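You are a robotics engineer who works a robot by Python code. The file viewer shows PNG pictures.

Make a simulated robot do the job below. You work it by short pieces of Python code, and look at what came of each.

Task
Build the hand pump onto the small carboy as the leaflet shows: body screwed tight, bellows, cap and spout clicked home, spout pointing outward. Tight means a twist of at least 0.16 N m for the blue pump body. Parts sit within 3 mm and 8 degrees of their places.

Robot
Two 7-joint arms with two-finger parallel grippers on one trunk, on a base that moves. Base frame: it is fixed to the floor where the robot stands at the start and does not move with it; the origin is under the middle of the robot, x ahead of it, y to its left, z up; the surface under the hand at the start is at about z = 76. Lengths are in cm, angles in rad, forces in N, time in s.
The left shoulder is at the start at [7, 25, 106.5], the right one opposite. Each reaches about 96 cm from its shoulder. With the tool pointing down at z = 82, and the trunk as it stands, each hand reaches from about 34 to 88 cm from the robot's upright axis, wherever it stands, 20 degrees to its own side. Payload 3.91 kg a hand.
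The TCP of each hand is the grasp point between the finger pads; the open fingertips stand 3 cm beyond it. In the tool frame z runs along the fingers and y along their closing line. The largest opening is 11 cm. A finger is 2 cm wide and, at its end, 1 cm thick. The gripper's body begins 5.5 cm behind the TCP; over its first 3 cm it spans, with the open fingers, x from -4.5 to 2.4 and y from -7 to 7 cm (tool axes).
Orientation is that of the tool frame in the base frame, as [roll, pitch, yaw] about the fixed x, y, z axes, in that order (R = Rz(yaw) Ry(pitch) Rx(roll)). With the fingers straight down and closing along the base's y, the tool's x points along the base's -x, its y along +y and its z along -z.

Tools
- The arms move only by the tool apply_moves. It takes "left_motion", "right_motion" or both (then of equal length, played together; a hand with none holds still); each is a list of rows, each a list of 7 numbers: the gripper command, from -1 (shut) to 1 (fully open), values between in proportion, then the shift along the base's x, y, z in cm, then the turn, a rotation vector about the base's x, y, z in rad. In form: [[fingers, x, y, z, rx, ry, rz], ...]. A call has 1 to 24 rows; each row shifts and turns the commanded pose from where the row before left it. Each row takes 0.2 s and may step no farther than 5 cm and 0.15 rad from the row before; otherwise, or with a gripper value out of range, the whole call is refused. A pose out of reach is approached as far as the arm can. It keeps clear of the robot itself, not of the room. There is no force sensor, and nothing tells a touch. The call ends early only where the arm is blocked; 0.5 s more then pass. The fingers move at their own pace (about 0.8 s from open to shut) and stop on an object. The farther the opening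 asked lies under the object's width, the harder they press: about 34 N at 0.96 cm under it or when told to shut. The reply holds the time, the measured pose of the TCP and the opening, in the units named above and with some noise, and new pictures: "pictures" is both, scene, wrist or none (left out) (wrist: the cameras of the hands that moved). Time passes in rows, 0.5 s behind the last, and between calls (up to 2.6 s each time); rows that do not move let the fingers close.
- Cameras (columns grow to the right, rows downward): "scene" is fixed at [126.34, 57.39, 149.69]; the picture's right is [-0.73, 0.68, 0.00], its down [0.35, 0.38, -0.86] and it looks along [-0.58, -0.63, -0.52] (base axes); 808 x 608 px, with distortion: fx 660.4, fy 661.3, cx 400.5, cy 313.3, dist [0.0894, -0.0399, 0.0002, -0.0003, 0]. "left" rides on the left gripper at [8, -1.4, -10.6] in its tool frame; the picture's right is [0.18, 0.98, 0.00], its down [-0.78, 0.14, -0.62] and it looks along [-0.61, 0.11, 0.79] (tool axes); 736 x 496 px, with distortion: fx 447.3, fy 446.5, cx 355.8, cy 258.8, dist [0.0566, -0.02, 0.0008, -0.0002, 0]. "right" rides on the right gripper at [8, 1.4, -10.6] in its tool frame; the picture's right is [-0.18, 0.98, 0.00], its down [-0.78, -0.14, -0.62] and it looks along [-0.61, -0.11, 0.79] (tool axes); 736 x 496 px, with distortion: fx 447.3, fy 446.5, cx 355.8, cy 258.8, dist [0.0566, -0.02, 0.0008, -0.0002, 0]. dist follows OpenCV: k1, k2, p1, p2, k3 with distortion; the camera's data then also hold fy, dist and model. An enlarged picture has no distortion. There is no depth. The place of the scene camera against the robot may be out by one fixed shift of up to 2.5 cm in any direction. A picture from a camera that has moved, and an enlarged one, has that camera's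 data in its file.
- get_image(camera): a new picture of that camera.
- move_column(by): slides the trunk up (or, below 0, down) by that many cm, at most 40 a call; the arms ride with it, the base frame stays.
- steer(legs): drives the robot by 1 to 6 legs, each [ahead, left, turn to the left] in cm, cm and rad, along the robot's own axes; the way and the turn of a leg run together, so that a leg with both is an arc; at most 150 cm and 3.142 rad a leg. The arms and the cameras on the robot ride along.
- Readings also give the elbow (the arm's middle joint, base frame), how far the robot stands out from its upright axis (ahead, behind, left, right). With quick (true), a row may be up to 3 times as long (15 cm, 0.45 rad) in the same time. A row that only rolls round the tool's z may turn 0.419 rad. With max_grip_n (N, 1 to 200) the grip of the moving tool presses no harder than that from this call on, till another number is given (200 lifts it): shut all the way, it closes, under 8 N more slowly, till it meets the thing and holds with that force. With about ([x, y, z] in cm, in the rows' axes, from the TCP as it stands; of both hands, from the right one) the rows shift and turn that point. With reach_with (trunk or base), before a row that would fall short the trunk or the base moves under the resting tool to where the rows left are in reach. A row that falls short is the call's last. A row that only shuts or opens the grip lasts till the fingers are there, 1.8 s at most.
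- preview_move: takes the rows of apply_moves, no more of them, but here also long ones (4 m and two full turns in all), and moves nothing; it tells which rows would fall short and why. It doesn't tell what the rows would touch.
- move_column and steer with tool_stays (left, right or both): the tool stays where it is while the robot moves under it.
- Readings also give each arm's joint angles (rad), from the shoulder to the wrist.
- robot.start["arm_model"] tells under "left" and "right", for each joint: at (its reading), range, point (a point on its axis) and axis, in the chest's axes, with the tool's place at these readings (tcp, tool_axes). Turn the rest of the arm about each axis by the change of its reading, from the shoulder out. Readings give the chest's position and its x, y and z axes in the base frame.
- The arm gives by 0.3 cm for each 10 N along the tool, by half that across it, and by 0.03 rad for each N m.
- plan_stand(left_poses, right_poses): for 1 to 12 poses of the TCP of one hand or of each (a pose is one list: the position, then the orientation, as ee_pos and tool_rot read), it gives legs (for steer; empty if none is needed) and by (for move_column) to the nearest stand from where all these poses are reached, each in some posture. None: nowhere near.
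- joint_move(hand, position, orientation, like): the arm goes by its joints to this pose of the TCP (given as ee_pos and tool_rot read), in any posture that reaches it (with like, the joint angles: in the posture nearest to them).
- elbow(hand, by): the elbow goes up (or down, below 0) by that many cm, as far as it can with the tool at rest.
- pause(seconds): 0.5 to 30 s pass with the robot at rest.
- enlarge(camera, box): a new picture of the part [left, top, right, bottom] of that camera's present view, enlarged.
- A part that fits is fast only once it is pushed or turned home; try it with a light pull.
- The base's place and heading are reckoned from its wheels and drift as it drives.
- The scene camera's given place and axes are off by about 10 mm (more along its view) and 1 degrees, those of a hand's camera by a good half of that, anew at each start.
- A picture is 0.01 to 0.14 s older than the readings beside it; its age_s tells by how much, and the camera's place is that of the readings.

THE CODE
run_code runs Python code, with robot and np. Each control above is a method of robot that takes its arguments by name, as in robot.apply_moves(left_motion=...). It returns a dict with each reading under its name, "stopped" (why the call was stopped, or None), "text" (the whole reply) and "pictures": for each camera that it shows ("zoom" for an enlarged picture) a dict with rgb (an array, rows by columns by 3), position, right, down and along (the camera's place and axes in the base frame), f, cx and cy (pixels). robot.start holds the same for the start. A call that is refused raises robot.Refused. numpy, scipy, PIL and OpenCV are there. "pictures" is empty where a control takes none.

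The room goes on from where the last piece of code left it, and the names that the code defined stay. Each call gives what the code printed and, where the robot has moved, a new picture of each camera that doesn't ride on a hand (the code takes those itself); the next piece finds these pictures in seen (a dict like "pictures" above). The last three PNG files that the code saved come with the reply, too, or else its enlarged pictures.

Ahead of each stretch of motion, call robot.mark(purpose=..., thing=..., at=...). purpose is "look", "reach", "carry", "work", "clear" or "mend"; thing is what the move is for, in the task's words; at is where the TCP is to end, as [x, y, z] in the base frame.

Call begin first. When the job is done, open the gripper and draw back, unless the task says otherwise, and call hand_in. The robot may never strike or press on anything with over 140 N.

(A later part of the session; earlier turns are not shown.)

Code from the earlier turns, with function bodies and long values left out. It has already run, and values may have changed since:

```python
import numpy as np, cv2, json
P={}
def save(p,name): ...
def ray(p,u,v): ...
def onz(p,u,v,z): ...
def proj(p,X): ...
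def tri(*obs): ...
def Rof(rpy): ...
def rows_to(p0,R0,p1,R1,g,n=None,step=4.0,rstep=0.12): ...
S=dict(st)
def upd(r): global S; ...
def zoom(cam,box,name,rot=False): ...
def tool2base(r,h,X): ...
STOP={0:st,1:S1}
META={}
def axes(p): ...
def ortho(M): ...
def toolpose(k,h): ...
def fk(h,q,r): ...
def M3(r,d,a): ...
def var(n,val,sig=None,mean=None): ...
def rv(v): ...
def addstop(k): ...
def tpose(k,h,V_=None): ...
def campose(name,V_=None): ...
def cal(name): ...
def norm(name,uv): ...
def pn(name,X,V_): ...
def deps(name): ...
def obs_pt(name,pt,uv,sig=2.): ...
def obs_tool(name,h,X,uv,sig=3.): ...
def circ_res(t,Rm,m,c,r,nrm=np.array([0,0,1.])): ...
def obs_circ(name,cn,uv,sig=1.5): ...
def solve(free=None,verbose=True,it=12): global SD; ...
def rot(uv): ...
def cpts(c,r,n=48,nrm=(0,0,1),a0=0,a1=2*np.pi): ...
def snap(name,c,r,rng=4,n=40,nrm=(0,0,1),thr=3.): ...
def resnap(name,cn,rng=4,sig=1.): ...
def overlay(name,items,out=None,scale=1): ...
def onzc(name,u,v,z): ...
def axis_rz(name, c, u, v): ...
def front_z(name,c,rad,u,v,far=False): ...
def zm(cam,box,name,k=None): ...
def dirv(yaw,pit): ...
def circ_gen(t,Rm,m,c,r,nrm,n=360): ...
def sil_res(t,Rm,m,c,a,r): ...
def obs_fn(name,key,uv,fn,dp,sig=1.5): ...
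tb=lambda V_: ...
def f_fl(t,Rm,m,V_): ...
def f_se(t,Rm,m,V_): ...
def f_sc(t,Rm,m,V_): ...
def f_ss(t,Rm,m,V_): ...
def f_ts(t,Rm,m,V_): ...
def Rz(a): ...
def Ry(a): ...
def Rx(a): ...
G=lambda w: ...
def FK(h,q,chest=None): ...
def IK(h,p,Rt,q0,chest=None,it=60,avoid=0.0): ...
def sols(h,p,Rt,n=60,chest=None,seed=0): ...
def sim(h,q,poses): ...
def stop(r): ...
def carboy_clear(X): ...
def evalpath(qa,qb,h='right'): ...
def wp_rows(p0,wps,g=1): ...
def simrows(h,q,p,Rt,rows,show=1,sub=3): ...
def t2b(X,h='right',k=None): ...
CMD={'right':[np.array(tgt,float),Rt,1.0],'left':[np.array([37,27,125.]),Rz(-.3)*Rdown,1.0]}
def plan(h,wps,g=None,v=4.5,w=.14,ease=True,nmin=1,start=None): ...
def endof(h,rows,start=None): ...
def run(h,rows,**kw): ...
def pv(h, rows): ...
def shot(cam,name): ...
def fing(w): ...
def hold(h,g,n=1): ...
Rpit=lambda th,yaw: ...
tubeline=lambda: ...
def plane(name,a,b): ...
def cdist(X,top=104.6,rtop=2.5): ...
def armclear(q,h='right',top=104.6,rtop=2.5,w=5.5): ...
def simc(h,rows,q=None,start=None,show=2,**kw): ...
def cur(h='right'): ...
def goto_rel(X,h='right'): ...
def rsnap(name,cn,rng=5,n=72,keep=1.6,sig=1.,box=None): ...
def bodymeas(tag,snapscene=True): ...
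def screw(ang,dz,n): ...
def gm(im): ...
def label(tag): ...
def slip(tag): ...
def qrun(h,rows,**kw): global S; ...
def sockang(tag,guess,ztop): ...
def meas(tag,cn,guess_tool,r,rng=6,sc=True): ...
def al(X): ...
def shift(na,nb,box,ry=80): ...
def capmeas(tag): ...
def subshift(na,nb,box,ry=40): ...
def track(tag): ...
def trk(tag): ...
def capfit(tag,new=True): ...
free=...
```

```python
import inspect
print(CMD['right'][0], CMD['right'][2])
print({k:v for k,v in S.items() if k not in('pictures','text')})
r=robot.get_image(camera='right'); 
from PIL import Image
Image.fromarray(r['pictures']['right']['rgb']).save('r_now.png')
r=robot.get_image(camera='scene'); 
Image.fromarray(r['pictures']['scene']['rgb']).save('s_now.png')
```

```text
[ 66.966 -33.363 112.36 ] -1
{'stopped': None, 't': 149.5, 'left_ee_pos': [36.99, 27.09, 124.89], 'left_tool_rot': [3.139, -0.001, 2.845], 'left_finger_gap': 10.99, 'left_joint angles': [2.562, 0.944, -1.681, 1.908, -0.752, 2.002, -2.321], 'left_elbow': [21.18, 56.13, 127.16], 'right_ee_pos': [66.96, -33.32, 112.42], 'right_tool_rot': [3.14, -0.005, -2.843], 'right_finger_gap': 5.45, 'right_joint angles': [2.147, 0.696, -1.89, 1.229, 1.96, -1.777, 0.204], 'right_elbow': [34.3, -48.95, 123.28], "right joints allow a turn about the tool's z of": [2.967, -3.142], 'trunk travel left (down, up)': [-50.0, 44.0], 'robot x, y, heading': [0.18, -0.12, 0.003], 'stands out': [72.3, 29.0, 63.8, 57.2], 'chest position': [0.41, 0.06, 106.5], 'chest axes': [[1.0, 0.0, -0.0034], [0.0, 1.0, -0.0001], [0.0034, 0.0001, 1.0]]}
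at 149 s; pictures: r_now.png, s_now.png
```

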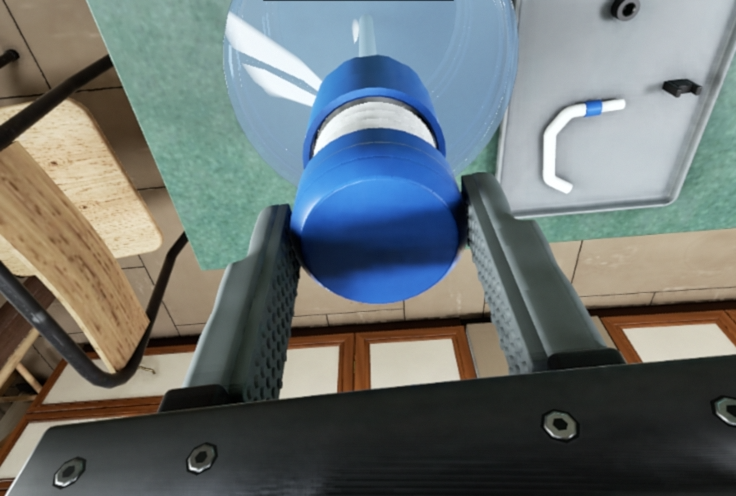

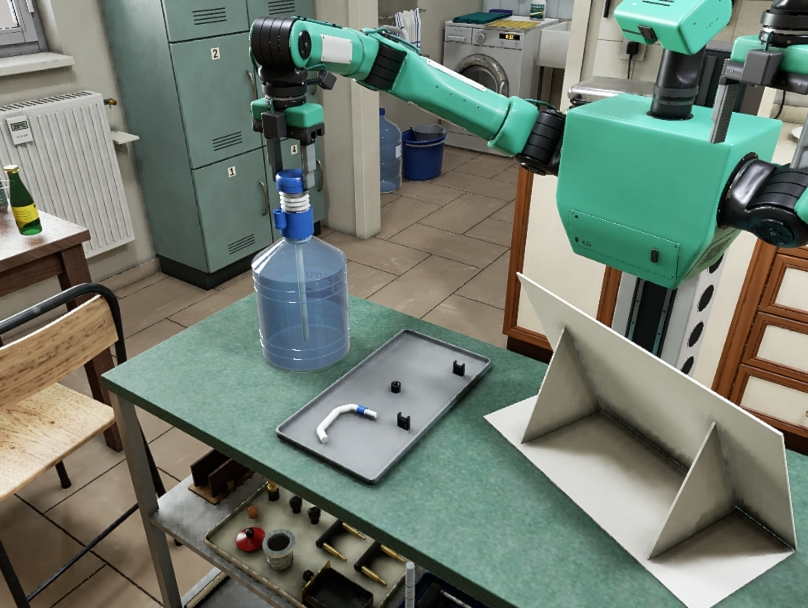

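```python
names=['zl6','zl8','zc3','zc4','zc5','zc9','zc270','zc271','zc272','zc273','zc28','zc30']
for n in names: print(n,P[n]['rgb'].shape,P[n].get('f'),P[n].get('cx'),P[n].get('cy'))
for n in ['zc0','zc3','zc4','zc5','zc6','zc8','zc12','zc130','zc131','zc132','zc133','zc134','zc135','zc14','zc26','zc270','zc271','zc272','zc273','zc28','zc29','zc30']:
    try: print(n,subshift('zc9',n,(285,400,505,470),18),subshift('zc9',n,(265,235,445,355)), subshift('zc9',n,(250,500,520,600),10))
    except Exception as e: print(n,e)
im=np.hstack([P[n]['rgb'][150:620,220:580] for n in ['zc3','zc4','zc5','zc9']])
Image.fromarray(im).save('cmp.png')
```

```text
zl6 (609, 808, 3) 4766.0 1160.6 1170.3
zl8 (609, 808, 3) 4766.0 1160.6 1170.3
zc3 (609, 808, 3) 4770.6 1161.0 1242.4
zc4 (609, 808, 3) 4770.6 1161.0 1242.4
zc5 (609, 808, 3) 4770.6 1161.0 1242.4
zc9 (609, 808, 3) 4770.6 1161.0 1242.4
zc270 (609, 808, 3) 4770.6 1161.0 1242.4
zc271 (609, 808, 3) 4770.6 1161.0 1242.4
zc272 (609, 808, 3) 4770.6 1161.0 1242.4
zc273 (609, 808, 3) 4770.6 1161.0 1242.4
zc28 (609, 808, 3) 4770.6 1161.0 1242.4
zc30 (609, 808, 3) 4770.6 1161.0 1242.4
zc0 [-15.    -3.93   0.07] [ -9.03 -40.     0.31] [15.   -8.93  0.14]
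zc3 [-1.89 -0.55  0.85] [ -7.8  -40.     0.31] [-0.39 -0.31  0.97]
zc4 [-1.9  -0.55  0.86] [ -4.11 -20.46   0.97] [-0.39 -0.31  0.97]
zc5 [-0.31  0.86  0.98] [0.03 0.85 0.99] [0.03 0.52 0.96]
zc6 [  1.02 -13.16   0.98] [  0.63 -13.45   0.96] [-0.18  0.2   0.85]
zc8 [ -7.82 -17.42   0.95] [ -8.74 -17.96   0.98] [-0.23 -0.07  0.8 ]
zc12 [-3.16 12.16  0.84] [ -6.64 -20.12   0.98] [-0.17 -0.08  0.77]
zc130 [ -1.68 -10.39   0.95] [ -1.96 -10.66   0.97] [0.   0.23 0.8 ]
zc131 [-1.08 -6.21  0.98] [-1.33 -6.21  0.98] [-0.54 -5.78  0.74]
zc132 [-0.88 -5.9   0.98] [-1.1  -5.95  0.99] [-0.42 -5.56  0.74]
zc133 [ 1.82 -1.56  0.96] [ 1.82 -1.44  0.97] [ 0.05 -0.84  0.95]
zc134 [ 1.9  -1.38  0.97] [ 2.18 -1.24  0.98] [ 0.16 -0.74  0.95]
zc135 [ 2.18 -1.18  0.98] [ 2.61 -1.09  0.98] [ 0.28 -0.59  0.94]
zc14 [4.5  9.82 0.8 ] [  3.72 -23.9    0.96] [-0.07 -0.24  0.74]
zc26 [-1.01  6.48  0.83] [ -4.35 -26.05   0.98] [0.08 6.02 0.73]
zc270 [-1.95 -9.96  0.97] [ -2.53 -10.12   0.97] [0.   0.25 0.8 ]
zc271 [-1.74 -4.92  0.97] [-2.21 -4.94  0.98] [-0.63 -4.63  0.75]
zc272 [-0.81 -4.2   0.97] [-0.96 -4.23  0.97] [-0.34 -3.75  0.77]
zc273 [-0.5   0.32  0.97] [-0.87  0.6   0.97] [-0.16  0.23  0.98]
zc28 [-0.38  0.29  0.91] [-0.86  0.45  0.91] [-0.13  0.12  0.99]
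zc29 [-0.85  0.52  0.95] [-1.27  0.83  0.93] [-0.13  0.23  0.98]
zc30 [-0.17 -6.13  0.96] [-0.57 -6.04  0.93] [-0.34 -5.73  0.74]
at 149 s; pictures: cmp.png
```

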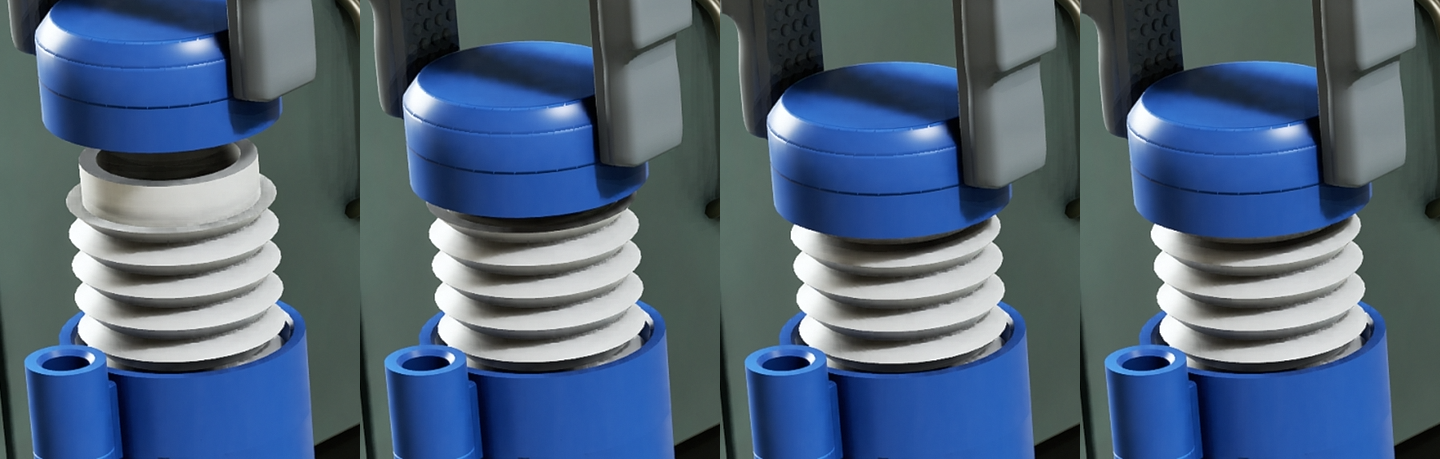

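```python
for n in ['zc15','zc16','zc170','zc171','zc172','zc18','zc19','zc20','zc21','zc22','zc23','zc24']:
    try: print(n,META[n][1],STOP[META[n][1]]['right_ee_pos'],subshift('zc9',n,(285,400,505,470),18),subshift('zc9',n,(265,235,445,355)))
    except Exception as e: print(n,e)
for n in ['zl4','zl5','zl6','zl7','zl8']:
    print(n,META[n][1],STOP[META[n][1]]['right_ee_pos'],P[n]['cx'],P[n]['cy'])
im=np.hstack([P[n]['rgb'][50:620,200:600] for n in ['zl4','zl5','zl6','zl7']])
Image.fromarray(im).save('cmp.png')
im=np.hstack([P[n]['rgb'][0:620,150:650] for n in ['zl3','zc11','zc25']])
Image.fromarray(im).save('cmp2.png')
```

```text
zc15 80 [66.78, -33.45, 113.18] [  2.47 -18.     0.89] [  3.93 -19.09   0.96]
zc16 81 [66.94, -33.49, 113.05] [ -4.13 -12.43   0.92] [ -2.99 -13.69   0.97]
zc170 82 [66.87, -33.37, 112.78] [-2.25 -2.97  0.94] [-1.03 -3.91  0.97]
zc171 83 [66.92, -33.46, 112.65] [-2.54 -0.08  0.96] [-1.45 -0.95  0.97]
zc172 84 [66.97, -33.44, 112.62] [-3.16  1.83  0.98] [-2.98  1.65  0.97]
zc18 85 [66.86, -33.51, 112.63] [-3.8   1.9   0.97] [-4.13  1.78  0.97]
zc19 86 [66.91, -33.48, 112.63] [-5.26  1.65  0.96] [-5.81  1.69  0.97]
zc20 87 [66.91, -33.46, 112.69] [-4.45 -7.01  0.96] [-5.66 -6.81  0.97]
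zc21 88 [66.87, -33.37, 112.75] [-4.24 -2.4   0.92] [-5.74 -1.83  0.95]
zc22 89 [66.93, -33.27, 112.64] [-2.45  1.9   0.94] [-3.31  2.74  0.95]
zc23 90 [66.91, -33.28, 112.62] [-2.77  1.94  0.96] [-3.14  1.86  0.98]
zc24 91 [67.04, -33.46, 112.52] [-4.39  1.25  0.96] [-4.99  1.43  0.96]
zl4 55 [67.35, -33.47, 109.71] 1160.6 1170.3
zl5 56 [67.21, -33.51, 108.79] 1160.6 1170.3
zl6 57 [67.23, -33.51, 108.79] 1160.6 1170.3
zl7 58 [67.22, -33.51, 108.79] 1160.6 1170.3
zl8 60 [78.74, -0.88, 84.1] 1160.6 1170.3
at 149 s; pictures: cmp.png, cmp2.png
```

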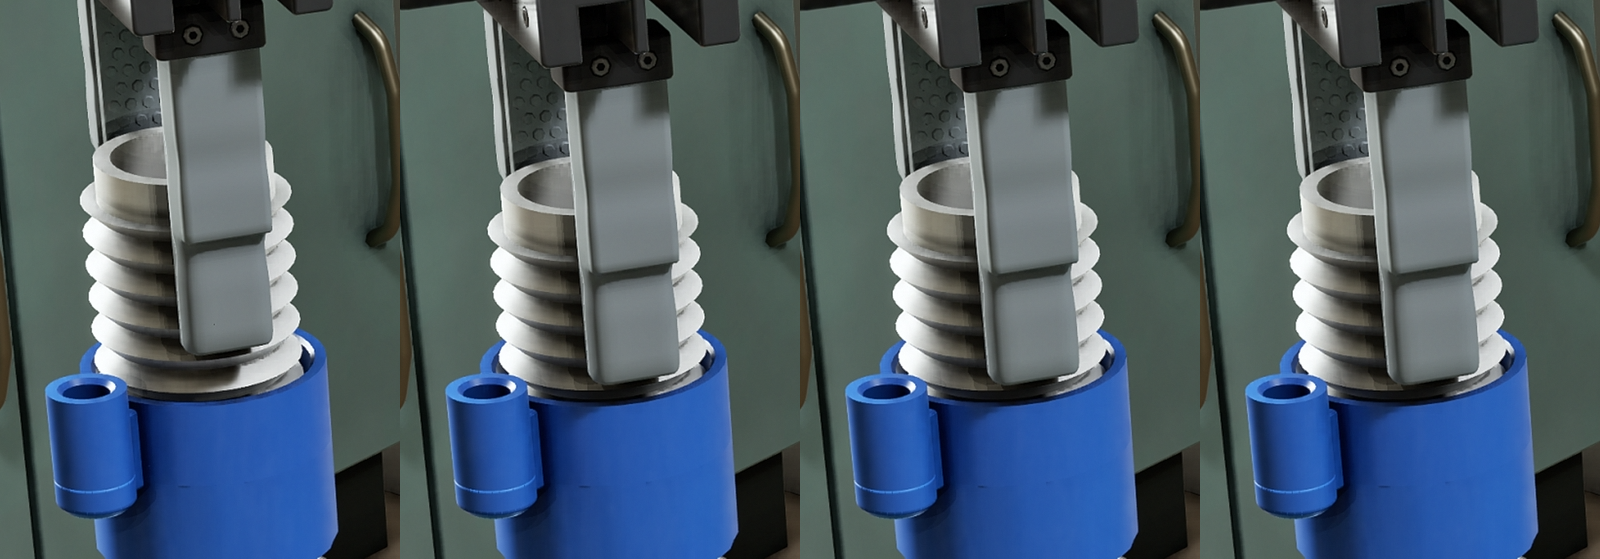

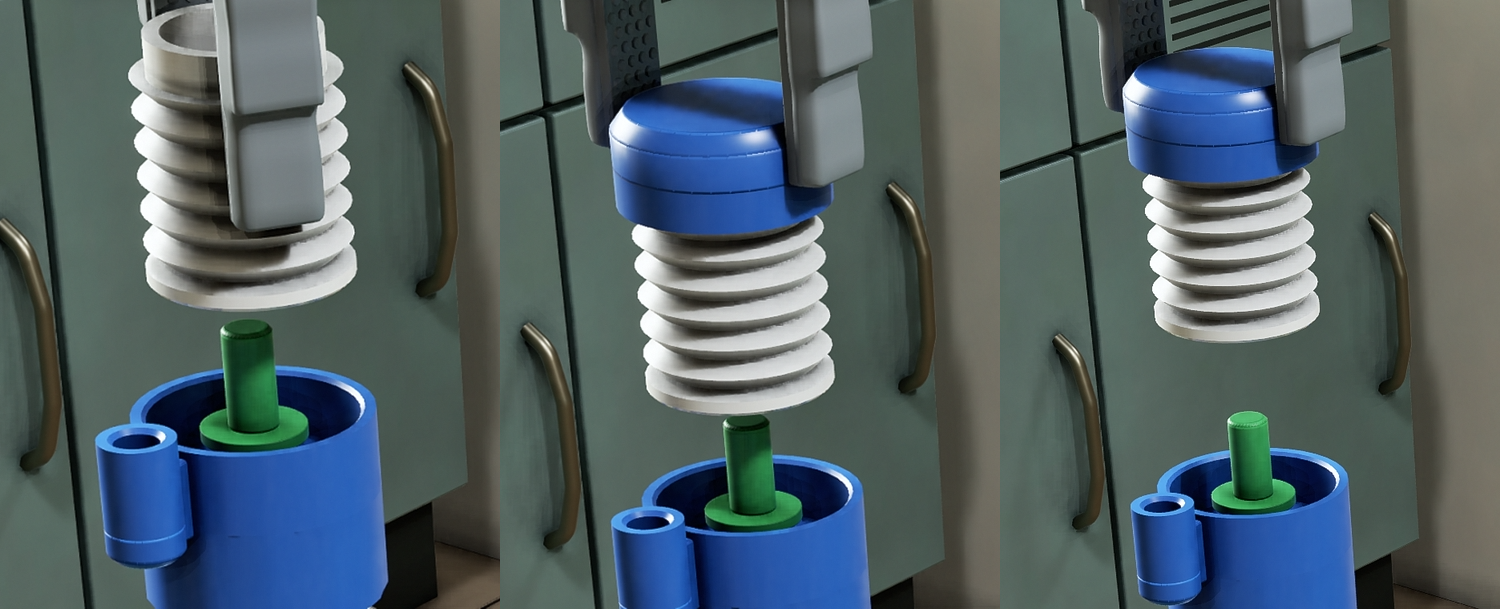

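```python
def pair(a,b):
    ra,rb=STOP[META[a][1]],STOP[META[b][1]]
    d=np.array(rb['right_ee_pos'])-ra['right_ee_pos']
    c=cal(b); u0=proj(c,[67.05,-33.4,111.]);u1=proj(c,np.array([67.05,-33.4,111.])+d)
    print(a,b,'dTCP',d.round(2),'pred px',(u1-u0).round(1),'finger',subshift(a,b,(480,120,560,260))[:3],'far finger',subshift(a,b,(215,120,290,240))[:3],'cap',subshift(a,b,(265,235,445,355))[:2],'ribs',subshift(a,b,(285,400,505,470),18)[:2], 'gap',ra['right_finger_gap'],rb['right_finger_gap'])
seq=['zc3','zc4','zc5','zc6']
for s in (['zc4','zc5','zc6'],['zc8','zc9','zc10'],['zc12','zc130','zc131','zc132','zc133','zc134','zc135','zc14'],['zc16','zc170','zc171','zc172','zc18','zc19','zc20','zc21','zc22','zc23'],['zc26','zc270','zc271','zc272','zc273','zc28','zc29','zc30']):
    for a,b in zip(s[:-1],s[1:]): pair(a,b)
    print()
print([ (n,P[n].get('age_s')) for n in ['zc19','zc20','zc21','zc29','zc30']])
im=np.hstack([P[n]['rgb'][60:560,180:620] for n in ['zc28','zc29','zc30']])
Image.fromarray(im).save('cmp.png')
```

```text
zc4 zc5 dTCP [ 0.14 -0.07 -0.48] pred px [-5.  20.3] finger [ 4.26 22.78  0.94] far finger [ 4.64 20.25  0.96] cap [ 4.2  21.23] ribs [1.74 1.45] gap 5.4 5.4
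zc5 zc6 dTCP [-0.17  0.16  0.47] pred px [  8.4 -19.3] finger [  0.73 -15.16   0.95] far finger [  0.01 -14.38   0.98] cap [  0.63 -14.26] ribs [  1.33 -14.04] gap 5.4 5.4

zc8 zc9 dTCP [-0.15  0.01 -0.48] pred px [ 7.1 18.4] finger [ 8.5  18.98  0.91] far finger [ 8.91 17.78  0.97] cap [ 8.95 18.  ] ribs [ 7.66 17.3 ] gap 5.4 5.4
zc9 zc10 dTCP [-0.09 -0.05  0.28] pred px [  1.  -12.9] finger [ -1.94 -11.12   0.96] far finger [ -2.02 -10.51   0.97] cap [ -1.67 -10.63] ribs [ -1.23 -10.49] gap 5.4 5.4

zc12 zc130 dTCP [-0.2   0.07 -0.18] pred px [9.4 6.2] finger [4.59 9.75 0.94] far finger [4.78 9.37 0.96] cap [4.91 9.63] ribs [4.21 9.32] gap 5.4 5.4
zc130 zc131 dTCP [ 0.07 -0.01 -0.2 ] pred px [-2.   8.8] finger [0.6  4.29 0.97] far finger [0.64 4.37 0.96] cap [0.62 4.34] ribs [0.55 4.15] gap 5.4 5.4
zc131 zc132 dTCP [ 0.    0.   -0.01] pred px [0.  0.4] finger [0.28 0.39 0.99] far finger [0.23 0.17 0.98] cap [0.22 0.26] ribs [0.18 0.3 ] gap 5.4 5.4
zc132 zc133 dTCP [-0.11  0.12 -0.05] pred px [7.  2.3] finger [2.78 4.58 0.97] far finger [2.99 4.63 0.96] cap [2.92 4.48] ribs [2.66 4.3 ] gap 5.4 5.4
zc133 zc134 dTCP [-0.02  0.01 -0.01] pred px [1.  0.3] finger [0.62 0.3  0.98] far finger [0.57 0.13 0.96] cap [0.38 0.12] ribs [0.29 0.13] gap 5.4 5.4
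zc134 zc135 dTCP [-0.01  0.02  0.  ] pred px [0.8 0.1] finger [0.6  0.29 0.98] far finger [0.61 0.28 0.96] cap [0.39 0.13] ribs [0.28 0.17] gap 5.4 5.4
zc135 zc14 dTCP [-0.12 -0.08  0.49] pred px [  0.6 -22.1] finger [  2.44 -21.81   0.96] far finger [ -0.59 -21.74   0.95] cap [  1.09 -22.78] ribs [ 2.33 11.13] gap 5.4 5.46

zc16 zc170 dTCP [-0.07  0.12 -0.27] pred px [ 6.3 11.7] finger [1.87 9.84 0.95] far finger [1.96 9.49 0.97] cap [1.97 9.81] ribs [1.76 9.4 ] gap 5.41 5.41
zc170 zc171 dTCP [ 0.05 -0.09 -0.13] pred px [-3.5  4.9] finger [-0.29  2.79  0.98] far finger [-0.27  3.11  0.97] cap [-0.39  2.97] ribs [-0.35  2.79] gap 5.41 5.41
zc171 zc172 dTCP [ 0.05  0.02 -0.03] pred px [-1.2  1.9] finger [-1.05  1.73  0.98] far finger [-1.04  1.77  0.97] cap [-1.48  2.62] ribs [-0.6   1.97] gap 5.41 5.41
zc172 zc18 dTCP [-0.11 -0.07  0.01] pred px [ 2.1 -2.2] finger [11.84  5.24  0.95] far finger [-11.77   0.16   0.94] cap [-1.16  0.08] ribs [-0.6   0.05] gap 5.41 6.09
zc18 zc19 dTCP [0.05 0.03 0.  ] pred px [-1.   0.8] finger [-12.47  -4.23   0.98] far finger [9.07 0.75 0.86] cap [-1.7  -0.06] ribs [-1.44 -0.22] gap 6.09 5.5
zc19 zc20 dTCP [0.   0.02 0.06] pred px [ 0.3 -2.3] finger [ 0.39 -8.74  0.95] far finger [ 0.11 -8.85  0.97] cap [ 0.11 -8.36] ribs [ 0.8  -8.65] gap 5.5 5.5
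zc20 zc21 dTCP [-0.04  0.09  0.06] pred px [ 3.4 -1.9] finger [0.08 4.25 0.97] far finger [-0.01  4.39  0.98] cap [-0.07  4.99] ribs [0.29 4.53] gap 5.5 5.5
zc21 zc22 dTCP [ 0.06  0.1  -0.11] pred px [0.7 6.1] finger [2.93 5.7  0.97] far finger [2.18 4.82 0.94] cap [2.42 4.58] ribs [1.76 4.33] gap 5.5 5.49
zc22 zc23 dTCP [-0.02 -0.01 -0.02] pred px [0.5 0.5] finger [9.42 5.74 0.96] far finger [-10.31   1.56   0.92] cap [ 0.2  -0.86] ribs [-0.38 -0.05] gap 5.49 6.12

zc26 zc270 dTCP [ 0.09  0.14 -0.21] pred px [ 1. 11.] finger [ 1.73 16.11  0.94] far finger [ 1.85 15.66  0.97] cap [ 1.93 15.94] ribs [ 1.82 15.49] gap 5.42 5.42
zc270 zc271 dTCP [-0.04 -0.1  -0.17] pred px [-0.5  5.6] finger [0.15 5.29 0.97] far finger [0.27 5.22 0.97] cap [0.27 5.19] ribs [0.17 5.02] gap 5.42 5.42
zc271 zc272 dTCP [-0.03  0.02 -0.03] pred px [1.6 1.2] finger [1.29 0.88 0.98] far finger [1.3  0.51 0.96] cap [1.24 0.69] ribs [0.92 0.69] gap 5.42 5.42
zc272 zc273 dTCP [ 0.09 -0.01 -0.08] pred px [-3.2  4. ] finger [-0.05  4.84  0.97] far finger [0.05 4.93 0.98] cap [0.1 4.9] ribs [0.04 4.65] gap 5.42 5.42
zc273 zc28 dTCP [ 0.15  0.06 -0.31] pred px [-2.8 14.8] finger [ 8.97 16.57  0.94] far finger [-15.    11.     0.93] cap [-0.   -0.02] ribs [ 0.12 -0.05] gap 5.42 6.11
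zc28 zc29 dTCP [0.04 0.05 0.03] pred px [-0.3 -0.3] finger [-10.94  -4.11   0.98] far finger [11.24  0.83  0.87] cap [-0.43  0.21] ribs [-0.27  0.12] gap 6.11 5.44
zc29 zc30 dTCP [-0.12  0.04  0.16] pred px [ 4.7 -7.3] finger [ 0.86 -6.78  0.96] far finger [ 0.75 -6.66  0.95] cap [ 0.75 -6.88] ribs [ 0.64 -6.68] gap 5.44 5.45

[('zc19', 0.099), ('zc20', 0.064), ('zc21', 0.062), ('zc29', 0.085), ('zc30', 0.065)]
at 149 s; pictures: cmp.png
```

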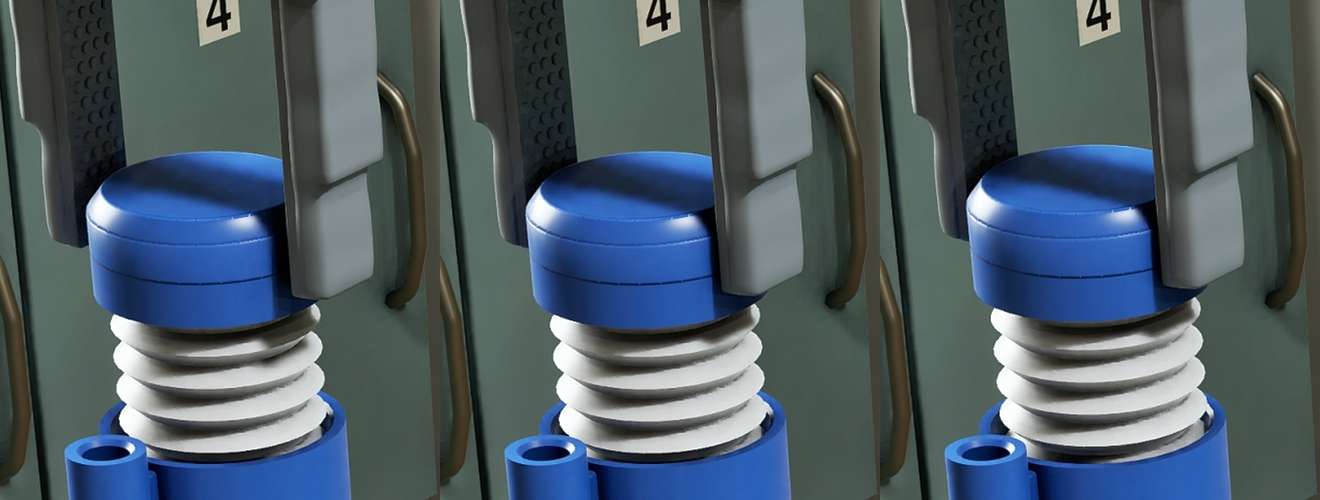

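```python
for k in list(range(54,60))+list(range(62,101)):
    r=STOP[k]
    print(k,r['right_ee_pos'],r['right_joint angles'],r['chest position'],r['chest axes'][2][:2],r['right_elbow'])
for a,b in [('zl4','zl5'),('zl5','zl6'),('zl6','zl7'),('zl7','zl8'),('zl5','zl8')]:
    print(a,b,'left ribs',subshift(a,b,(275,230,360,410),40),'right ribs',subshift(a,b,(482,260,520,400),40),'finger',subshift(a,b,(360,100,500,440),40),'body',subshift(a,b,(240,420,540,600),8))
```

```text
54 [66.97, -33.36, 113.94] [2.192, 0.674, -1.943, 1.204, 2.0, -1.777, 0.787] [0.28, -0.07, 106.42] [0.0035, 0.0001] [33.81, -48.64, 124.77]
55 [67.35, -33.47, 109.71] [2.15, 0.702, -1.963, 1.264, 1.981, -1.703, 0.806] [0.28, -0.08, 106.42] [0.0035, 0.0] [33.94, -49.55, 123.27]
56 [67.21, -33.51, 108.79] [2.138, 0.712, -1.96, 1.281, 1.97, -1.691, 0.813] [0.3, 0.02, 106.52] [0.0026, 0.0002] [34.29, -49.85, 122.75]
57 [67.23, -33.51, 108.79] [2.138, 0.71, -1.957, 1.281, 1.97, -1.696, 0.817] [0.39, -0.06, 106.47] [0.0036, -0.0006] [34.29, -49.85, 122.75]
58 [67.22, -33.51, 108.79] [2.155, 0.709, -1.983, 1.285, 1.986, -1.682, 0.812] [0.43, -0.03, 106.47] [0.004, -0.0003] [33.84, -49.66, 123.18]
59 [67.12, -33.57, 113.99] [2.19, 0.67, -1.941, 1.189, 2.0, -1.778, 0.778] [0.38, -0.05, 106.41] [0.0034, 0.0002] [33.58, -48.2, 124.83]
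62 [66.85, -33.59, 114.76] [2.175, 0.681, -1.888, 1.194, 1.97, -1.81, 0.187] [0.32, 0.01, 106.39] [0.0035, 0.0002] [34.2, -48.71, 124.27]
63 [66.85, -33.36, 113.19] [2.155, 0.691, -1.885, 1.218, 1.96, -1.789, 0.201] [0.3, -0.01, 106.39] [0.0034, 0.0] [33.91, -49.09, 123.53]
64 [66.99, -33.43, 112.71] [2.145, 0.696, -1.881, 1.232, 1.95, -1.777, 0.206] [0.15, -0.06, 106.5] [0.002, 0.0003] [33.89, -49.28, 123.47]
65 [66.82, -33.27, 113.18] [2.15, 0.695, -1.874, 1.227, 1.951, -1.791, 0.208] [0.34, -0.05, 106.55] [0.0034, -0.0001] [34.13, -49.09, 123.33]
66 [67.04, -33.44, 114.79] [2.175, 0.674, -1.888, 1.187, 1.972, -1.81, 0.185] [0.41, -0.06, 106.31] [0.0035, 0.0001] [34.15, -48.45, 124.0]
67 [67.0, -33.45, 113.14] [2.155, 0.689, -1.887, 1.213, 1.962, -1.789, 0.197] [0.4, -0.07, 106.32] [0.0034, 0.0] [34.11, -48.88, 123.39]
68 [66.85, -33.44, 112.66] [2.15, 0.7, -1.883, 1.234, 1.955, -1.777, 0.206] [0.28, -0.11, 106.4] [0.0027, 0.0003] [34.15, -48.96, 123.19]
69 [66.76, -33.49, 112.94] [2.152, 0.696, -1.88, 1.225, 1.957, -1.789, 0.204] [0.37, -0.0, 106.3] [0.0035, 0.0001] [34.02, -48.9, 123.48]
70 [66.9, -33.57, 117.32] [2.194, 0.653, -1.869, 1.131, 1.974, -1.861, 0.164] [0.47, 0.03, 106.43] [0.0034, 0.0001] [34.05, -47.7, 125.1]
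71 [66.97, -33.56, 113.14] [2.155, 0.695, -1.885, 1.222, 1.96, -1.787, 0.199] [0.49, 0.0, 106.47] [0.0036, -0.0001] [34.0, -48.9, 123.52]
72 [66.77, -33.49, 112.96] [2.154, 0.698, -1.885, 1.23, 1.958, -1.782, 0.204] [0.49, 0.02, 106.47] [0.0035, 0.0001] [34.02, -49.23, 123.32]
73 [66.84, -33.5, 112.76] [2.152, 0.7, -1.885, 1.232, 1.957, -1.78, 0.206] [0.49, 0.02, 106.47] [0.0035, 0.0001] [33.69, -49.18, 123.37]
74 [66.84, -33.5, 112.75] [2.152, 0.7, -1.885, 1.234, 1.957, -1.78, 0.206] [0.48, 0.02, 106.47] [0.0034, 0.0001] [33.69, -49.18, 123.37]
75 [66.73, -33.38, 112.7] [2.15, 0.703, -1.883, 1.239, 1.955, -1.778, 0.208] [0.45, 0.03, 106.48] [0.0032, 0.0002] [33.71, -49.64, 123.57]
76 [66.71, -33.37, 112.69] [2.15, 0.703, -1.883, 1.241, 1.953, -1.777, 0.208] [0.43, 0.04, 106.48] [0.003, 0.0003] [33.64, -49.67, 123.18]
77 [66.7, -33.35, 112.69] [2.147, 0.702, -1.881, 1.239, 1.95, -1.777, 0.208] [0.25, 0.03, 106.52] [0.0022, 0.0003] [34.0, -49.35, 123.6]
78 [66.58, -33.43, 113.18] [2.152, 0.698, -1.873, 1.232, 1.953, -1.792, 0.209] [0.39, -0.01, 106.43] [0.0036, -0.0001] [34.14, -49.38, 123.45]
79 [66.66, -33.39, 117.15] [2.192, 0.658, -1.864, 1.148, 1.972, -1.857, 0.176] [0.3, 0.04, 106.47] [0.0035, 0.0] [33.77, -48.12, 124.95]
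80 [66.78, -33.45, 113.18] [2.159, 0.696, -1.888, 1.23, 1.962, -1.785, 0.206] [0.43, 0.06, 106.47] [0.0035, 0.0] [33.97, -49.0, 123.63]
81 [66.94, -33.49, 113.05] [2.154, 0.693, -1.888, 1.222, 1.962, -1.787, 0.201] [0.41, 0.06, 106.47] [0.0034, 0.0] [34.09, -49.05, 123.71]
82 [66.87, -33.37, 112.78] [2.152, 0.693, -1.888, 1.227, 1.958, -1.782, 0.204] [0.26, -0.05, 106.44] [0.003, 0.0001] [33.95, -49.24, 123.27]
83 [66.92, -33.46, 112.65] [2.149, 0.696, -1.887, 1.227, 1.958, -1.78, 0.202] [0.25, -0.03, 106.44] [0.0029, 0.0003] [34.16, -49.01, 123.14]
84 [66.97, -33.44, 112.62] [2.147, 0.695, -1.885, 1.225, 1.955, -1.777, 0.202] [0.19, 0.02, 106.53] [0.0022, 0.0005] [34.21, -48.98, 123.43]
85 [66.86, -33.51, 112.63] [2.147, 0.7, -1.883, 1.23, 1.953, -1.778, 0.206] [0.22, 0.08, 106.36] [0.0032, 0.0001] [33.88, -49.4, 123.53]
86 [66.91, -33.48, 112.63] [2.147, 0.696, -1.881, 1.229, 1.955, -1.782, 0.204] [0.25, 0.07, 106.37] [0.0035, 0.0] [33.93, -49.24, 123.3]
87 [66.91, -33.46, 112.69] [2.149, 0.696, -1.88, 1.225, 1.955, -1.785, 0.204] [0.24, 0.08, 106.37] [0.0034, 0.0001] [33.99, -48.95, 123.53]
88 [66.87, -33.37, 112.75] [2.147, 0.695, -1.88, 1.225, 1.953, -1.784, 0.204] [0.23, 0.07, 106.37] [0.0033, 0.0] [33.89, -49.33, 123.45]
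89 [66.93, -33.27, 112.64] [2.145, 0.698, -1.88, 1.23, 1.951, -1.78, 0.208] [0.21, 0.08, 106.37] [0.0031, 0.0001] [33.78, -49.11, 123.5]
90 [66.91, -33.28, 112.62] [2.145, 0.698, -1.878, 1.232, 1.951, -1.782, 0.208] [0.23, 0.08, 106.37] [0.0033, 0.0001] [34.32, -49.14, 122.86]
91 [67.04, -33.46, 112.52] [2.143, 0.696, -1.878, 1.227, 1.951, -1.784, 0.206] [0.25, 0.07, 106.37] [0.0035, 0.0] [33.88, -48.85, 123.46]
92 [66.98, -33.44, 119.64] [2.22, 0.618, -1.881, 1.072, 1.991, -1.89, 0.14] [0.48, 0.12, 106.42] [0.0035, 0.0002] [34.14, -46.5, 126.64]
93 [66.78, -33.52, 113.03] [2.159, 0.693, -1.894, 1.222, 1.965, -1.785, 0.199] [0.48, 0.1, 106.41] [0.0035, 0.0] [33.99, -48.95, 123.67]
94 [66.87, -33.38, 112.82] [2.154, 0.693, -1.894, 1.225, 1.963, -1.78, 0.202] [0.49, 0.1, 106.41] [0.0036, 0.0] [33.72, -49.14, 123.84]
95 [66.83, -33.48, 112.65] [2.154, 0.695, -1.894, 1.229, 1.962, -1.778, 0.204] [0.48, 0.1, 106.41] [0.0035, 0.0] [34.03, -49.36, 123.6]
96 [66.8, -33.46, 112.62] [2.152, 0.696, -1.892, 1.232, 1.96, -1.777, 0.204] [0.46, 0.12, 106.41] [0.0033, 0.0002] [34.03, -49.36, 123.6]
97 [66.89, -33.47, 112.54] [2.15, 0.696, -1.892, 1.229, 1.96, -1.777, 0.204] [0.36, 0.03, 106.44] [0.0029, 0.0003] [34.21, -49.19, 123.64]
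98 [67.04, -33.41, 112.23] [2.147, 0.696, -1.892, 1.23, 1.958, -1.773, 0.204] [0.4, 0.01, 106.43] [0.0032, 0.0001] [34.16, -49.1, 123.5]
99 [67.08, -33.36, 112.26] [2.145, 0.693, -1.892, 1.227, 1.96, -1.777, 0.204] [0.42, 0.05, 106.5] [0.0035, 0.0] [34.32, -49.24, 123.11]
100 [66.96, -33.32, 112.42] [2.147, 0.696, -1.89, 1.229, 1.96, -1.777, 0.204] [0.41, 0.06, 106.5] [0.0034, 0.0001] [34.3, -48.95, 123.28]
zl4 zl5 left ribs [ 7.67 29.7   0.83] right ribs [ 4.47 -2.03  0.88] finger [ 7.13 29.81  0.83] body [ 0.24 -0.2   0.88]
zl5 zl6 left ribs [-0.59  0.18  0.98] right ribs [-0.39 -0.05  0.98] finger [-0.7   0.19  0.98] body [-0.18  0.12  0.99]
zl6 zl7 left ribs [ 0.06 -0.11  1.  ] right ribs [ 0.02 -0.08  1.  ] finger [ 0.03 -0.18  1.  ] body [-0.   -0.09  1.  ]
zl7 zl8 left ribs [-0.24  0.02  0.91] right ribs [-0.24 -0.06  0.98] finger [-0.07 -0.07  0.24] body [-0.09 -0.    0.87]
zl5 zl8 left ribs [-0.77  0.1   0.91] right ribs [-0.65 -0.36  0.97] finger [-0.53 -0.09  0.24] body [-0.26  0.05  0.86]
at 149 s; pictures: none, as the robot has not moved
```

```python
ct=np.array([-0.02,0.01,1.22])
p0=CMD['right'][0].copy()
cR=np.array([-0.73,0.68,0]);cD=np.array([0.68,0.73,0])
tgt=p0-0.04*cR+np.array([0,0,0.45])
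robot.mark(purpose='mend',thing='bellows with cap',at=[float(x) for x in tgt])
rows=[[-1,0,0,dz,0,0,0] for dz in (0.5,1.3,1.7,1.2,0.4)]+[[-1,*(-0.04*cR[:2]),-0.4,0,0,0]]+[[-1,0,0,dz,0,0,0] for dz in (-1.0,-1.3,-1.0,-0.6,-0.35)]
print(endof('right',rows)[0],tgt)
qrun('right',rows,max_grip_n=3)
track('31');capfit('31');print(S['right_finger_gap'],S['chest axes'][2])
Image.fromarray(P['zc31']['rgb']).save('a.png');Image.fromarray(P['rc31']['rgb']).save('b.png')
```

```text
[ 66.995 -33.39  112.81 ] [ 66.995 -33.39  112.81 ]
t 152.1 None [66.94, -33.48, 112.98] q7 0.197 err [-0.055 -0.09   0.17 ] [ 0.002  0.006 -0.001]
   cmd z 112.81 cap above seat cm 0.718 px [ -7.01 -29.79   0.93] bellows [-3.84  3.17  0.85] finger [ -9.07 -12.25   0.97]
bad []
bad []
   cap off axis [-0.024 -0.128] above seat 0.666 in tool [-0.01   0.001  1.233] [(59, 72), (54, 55)]
5.45 [0.0036, 0.0, 1.0]
at 152 s; pictures: scene, rc31.png, a.png, b.png
```

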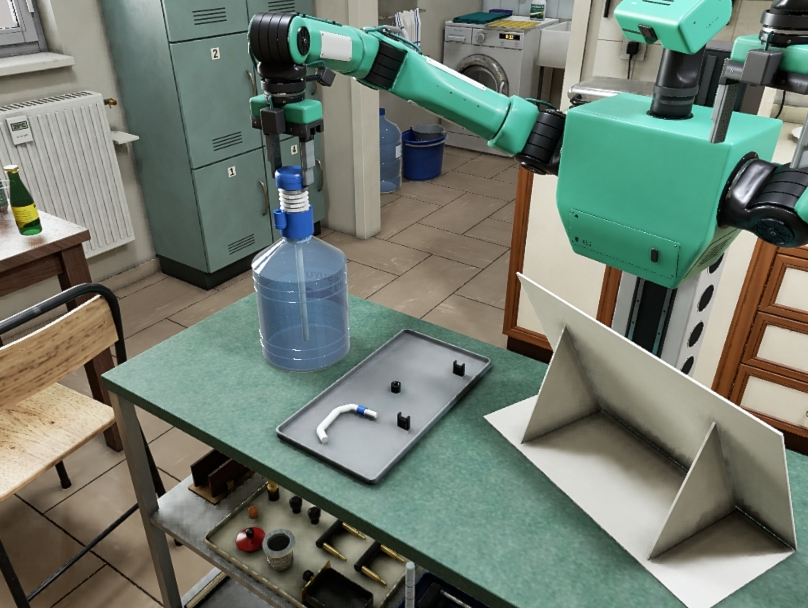

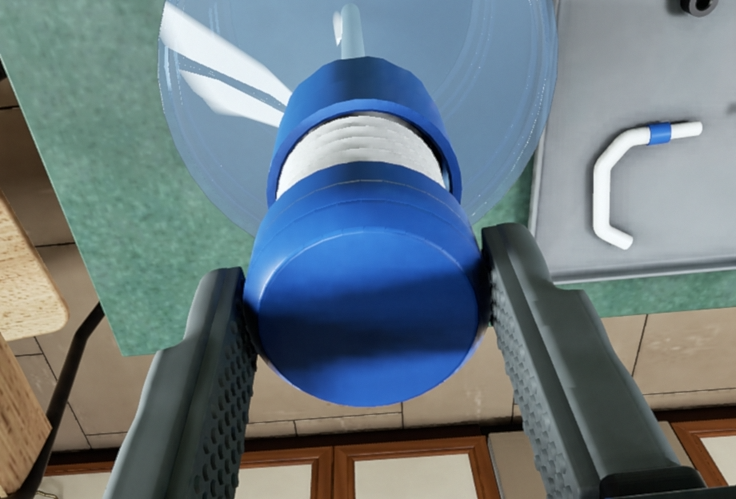

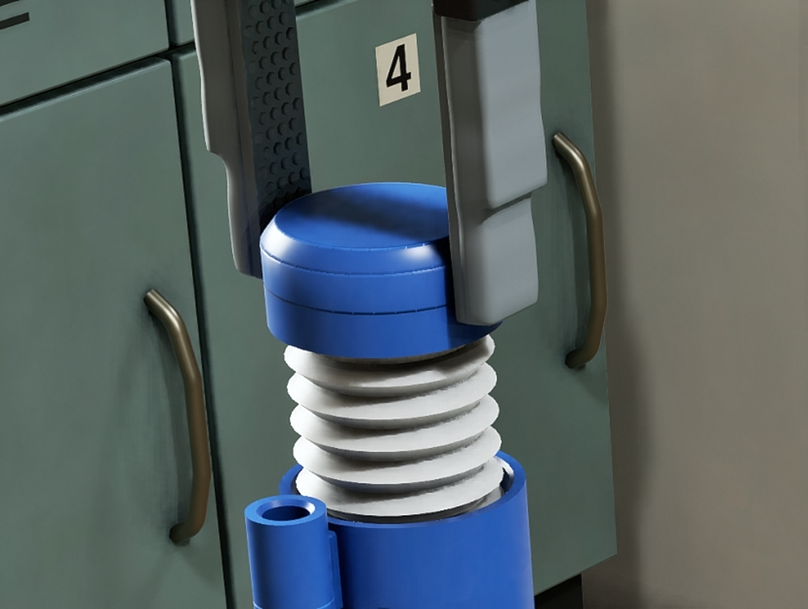

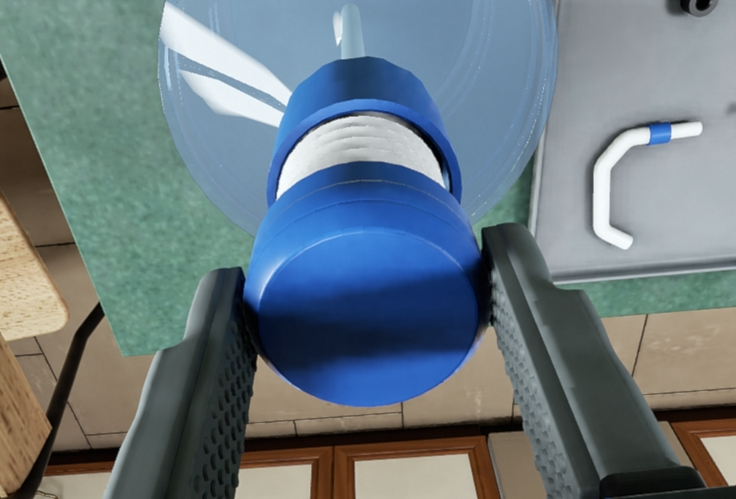

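```python
rows=[[-1,0.02,0.11,-0.25,0,0,0],[-1,0,0,-0.3,0,0,0]]
qrun('right',rows)
track('32');capfit('32');print(S['right_finger_gap'],S['chest axes'][2])
```

```text
t 152.9 None [67.06, -33.43, 112.43] q7 0.202 err [ 0.045 -0.15   0.17 ] [ 0.     0.005 -0.001]
   cmd z 112.26 cap above seat cm 0.118 px [-4.5  -4.89  0.93] bellows [-3.74 -5.06  0.95] finger [-6.58 12.73  0.96]
bad []
bad []
   cap off axis [ 0.047 -0.018] above seat 0.108 in tool [-0.028 -0.004  1.254] [(63, 72), (55, 59)]
5.45 [0.0034, 0.0, 1.0]
at 153 s; pictures: scene, zc32.png, rc32.png
```

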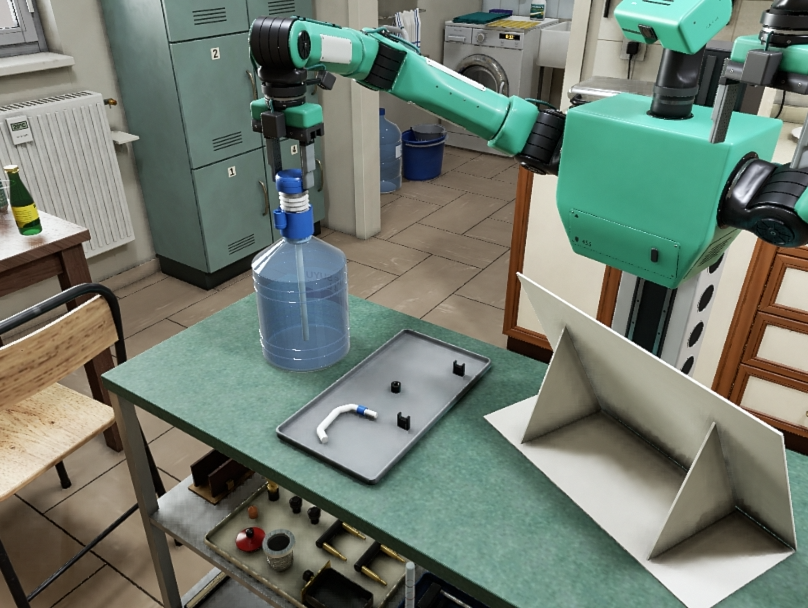

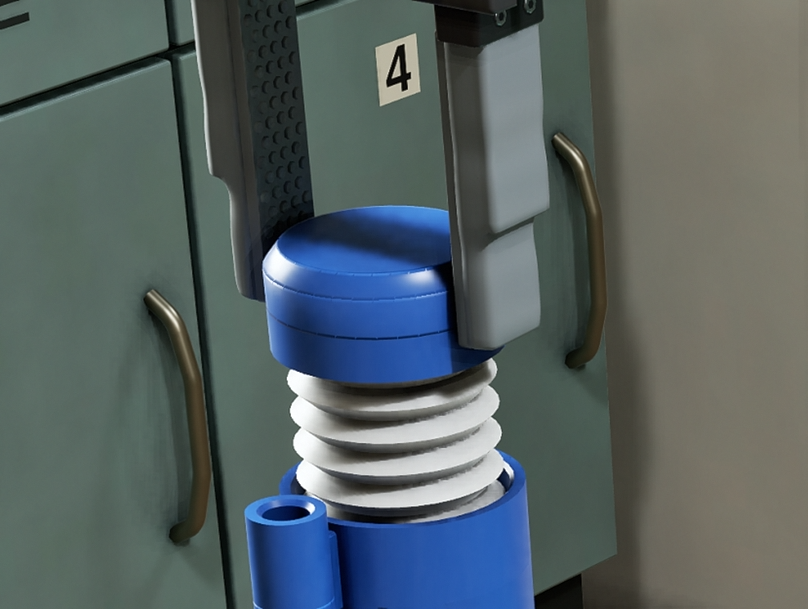

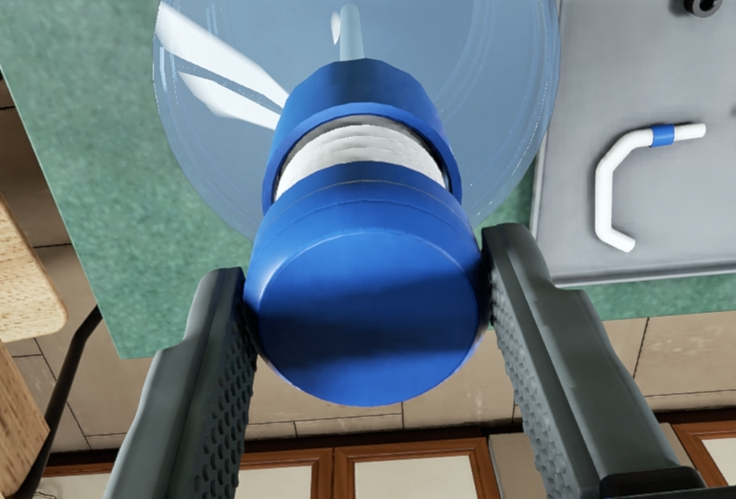

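```python
print(fing(0.0)[0] if isinstance(fing(0.0),(list,tuple)) else fing(0.0))
p0=CMD['right'][0].copy()
robot.mark(purpose='reach',thing='top of the cap',at=[float(p0[0]-0.04),float(p0[1]+0.02),114.5])
g=G(6.4)
rows=[[g,0,0,0,0,0,0],[g,0,0,0.5,0,0,0],[g,0,0,1.1,0,0,0],[g,-0.04,0.02,0.8,0,0,0],[g,0,0,0.1,0,0,0],[-1,0,0,0,0,0,0],[-1,0,0,-0.25,0,0,0]]
qrun('right',rows,max_grip_n=200)
track('33');zm('right',[200,10,560,370],'rc33');print(S['right_finger_gap'],S['chest axes'][2])
```

```text
[-1, -0.0, 3]
t 155.6 None [67.07, -33.34, 114.58] q7 0.192 err [ 0.095 -0.08   0.07 ] [ 0.006  0.002 -0.002]
   cmd z 114.51 cap above seat cm 0.127 px [-3.29 -5.29  0.82] bellows [-3.07 -5.36  0.96] finger [ -4.42 -21.57   0.18]
0.02 [0.0035, 0.0, 1.0]
at 156 s; pictures: scene, zc33.png, rc33.png
```

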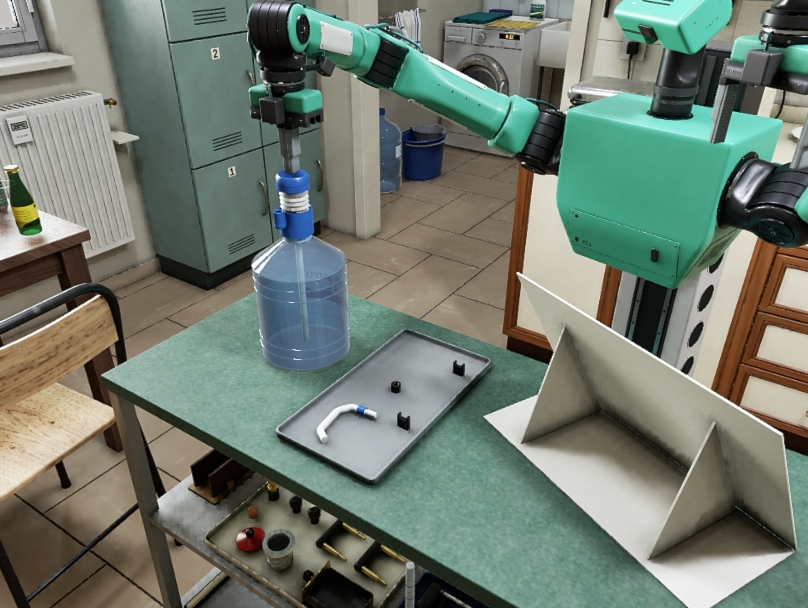

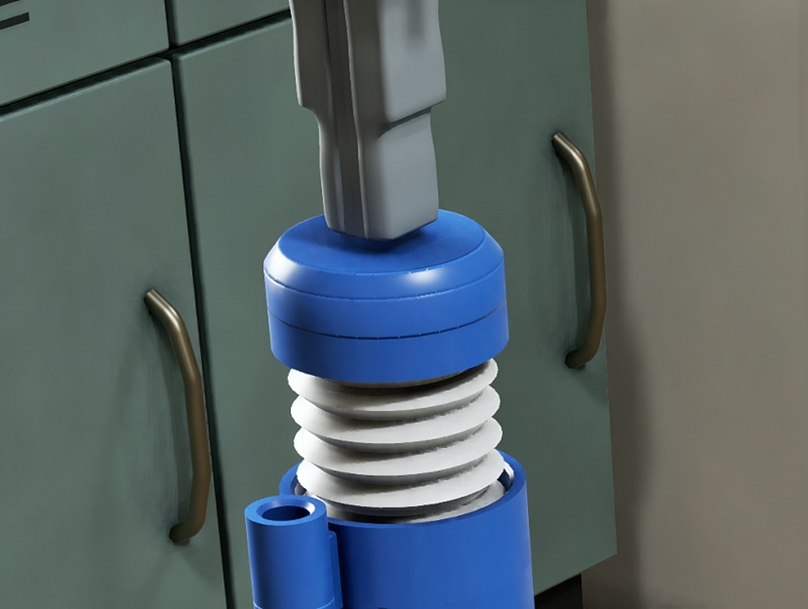

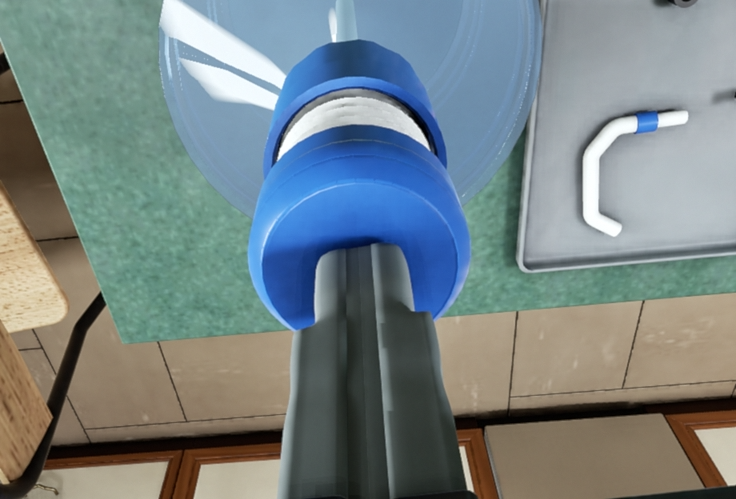

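```python
def track2(tag):
    zm('scene',[245,140,345,225],'zc'+tag)
    b_=subshift('zc9','zc'+tag,(285,400,505,470),18);a_=subshift('zc33','zc'+tag,(255,270,515,385),25);f_=subshift('zc33','zc'+tag,(290,60,455,200),45);o_=subshift('zc9','zc'+tag,(240,490,340,600),8)
    print('   cmd',CMD['right'][0].round(2),'ribs',b_,'cap',(a_[:2]+np.array([-3.3,-5.3])).round(2),'finger vs 33',f_,'socket',o_,'chest',S['chest axes'][2][:2])
p0=CMD['right'][0].copy()
robot.mark(purpose='work',thing='press the bellows home',at=[float(p0[0]),float(p0[1]),114.0])
cpl=np.array([0.05,-0.025])/0.3   # sideways offset per cm of press
rows=[[-1,0,0,-0.42,0,0,0],[-1,*(cpl*0.26),-0.33,0,0,0],[-1,*(cpl*0.25),-0.32,0,0,0]]
qrun('right',rows);track2('34')
```

```text
t 156.5 None [66.98, -33.37, 114.04] q7 0.195 err [-0.08  -0.067  0.6  ] [ 0.004 -0.002 -0.002]
   cmd [ 67.06 -33.3  113.44] ribs [-2.44  0.41  0.96] cap [-2.94  0.63] finger vs 33 [ 5.07 17.51  0.98] socket [-0.25  0.15  0.96] chest [0.0024, 0.0008]
at 156 s; pictures: scene, zc34.png
```

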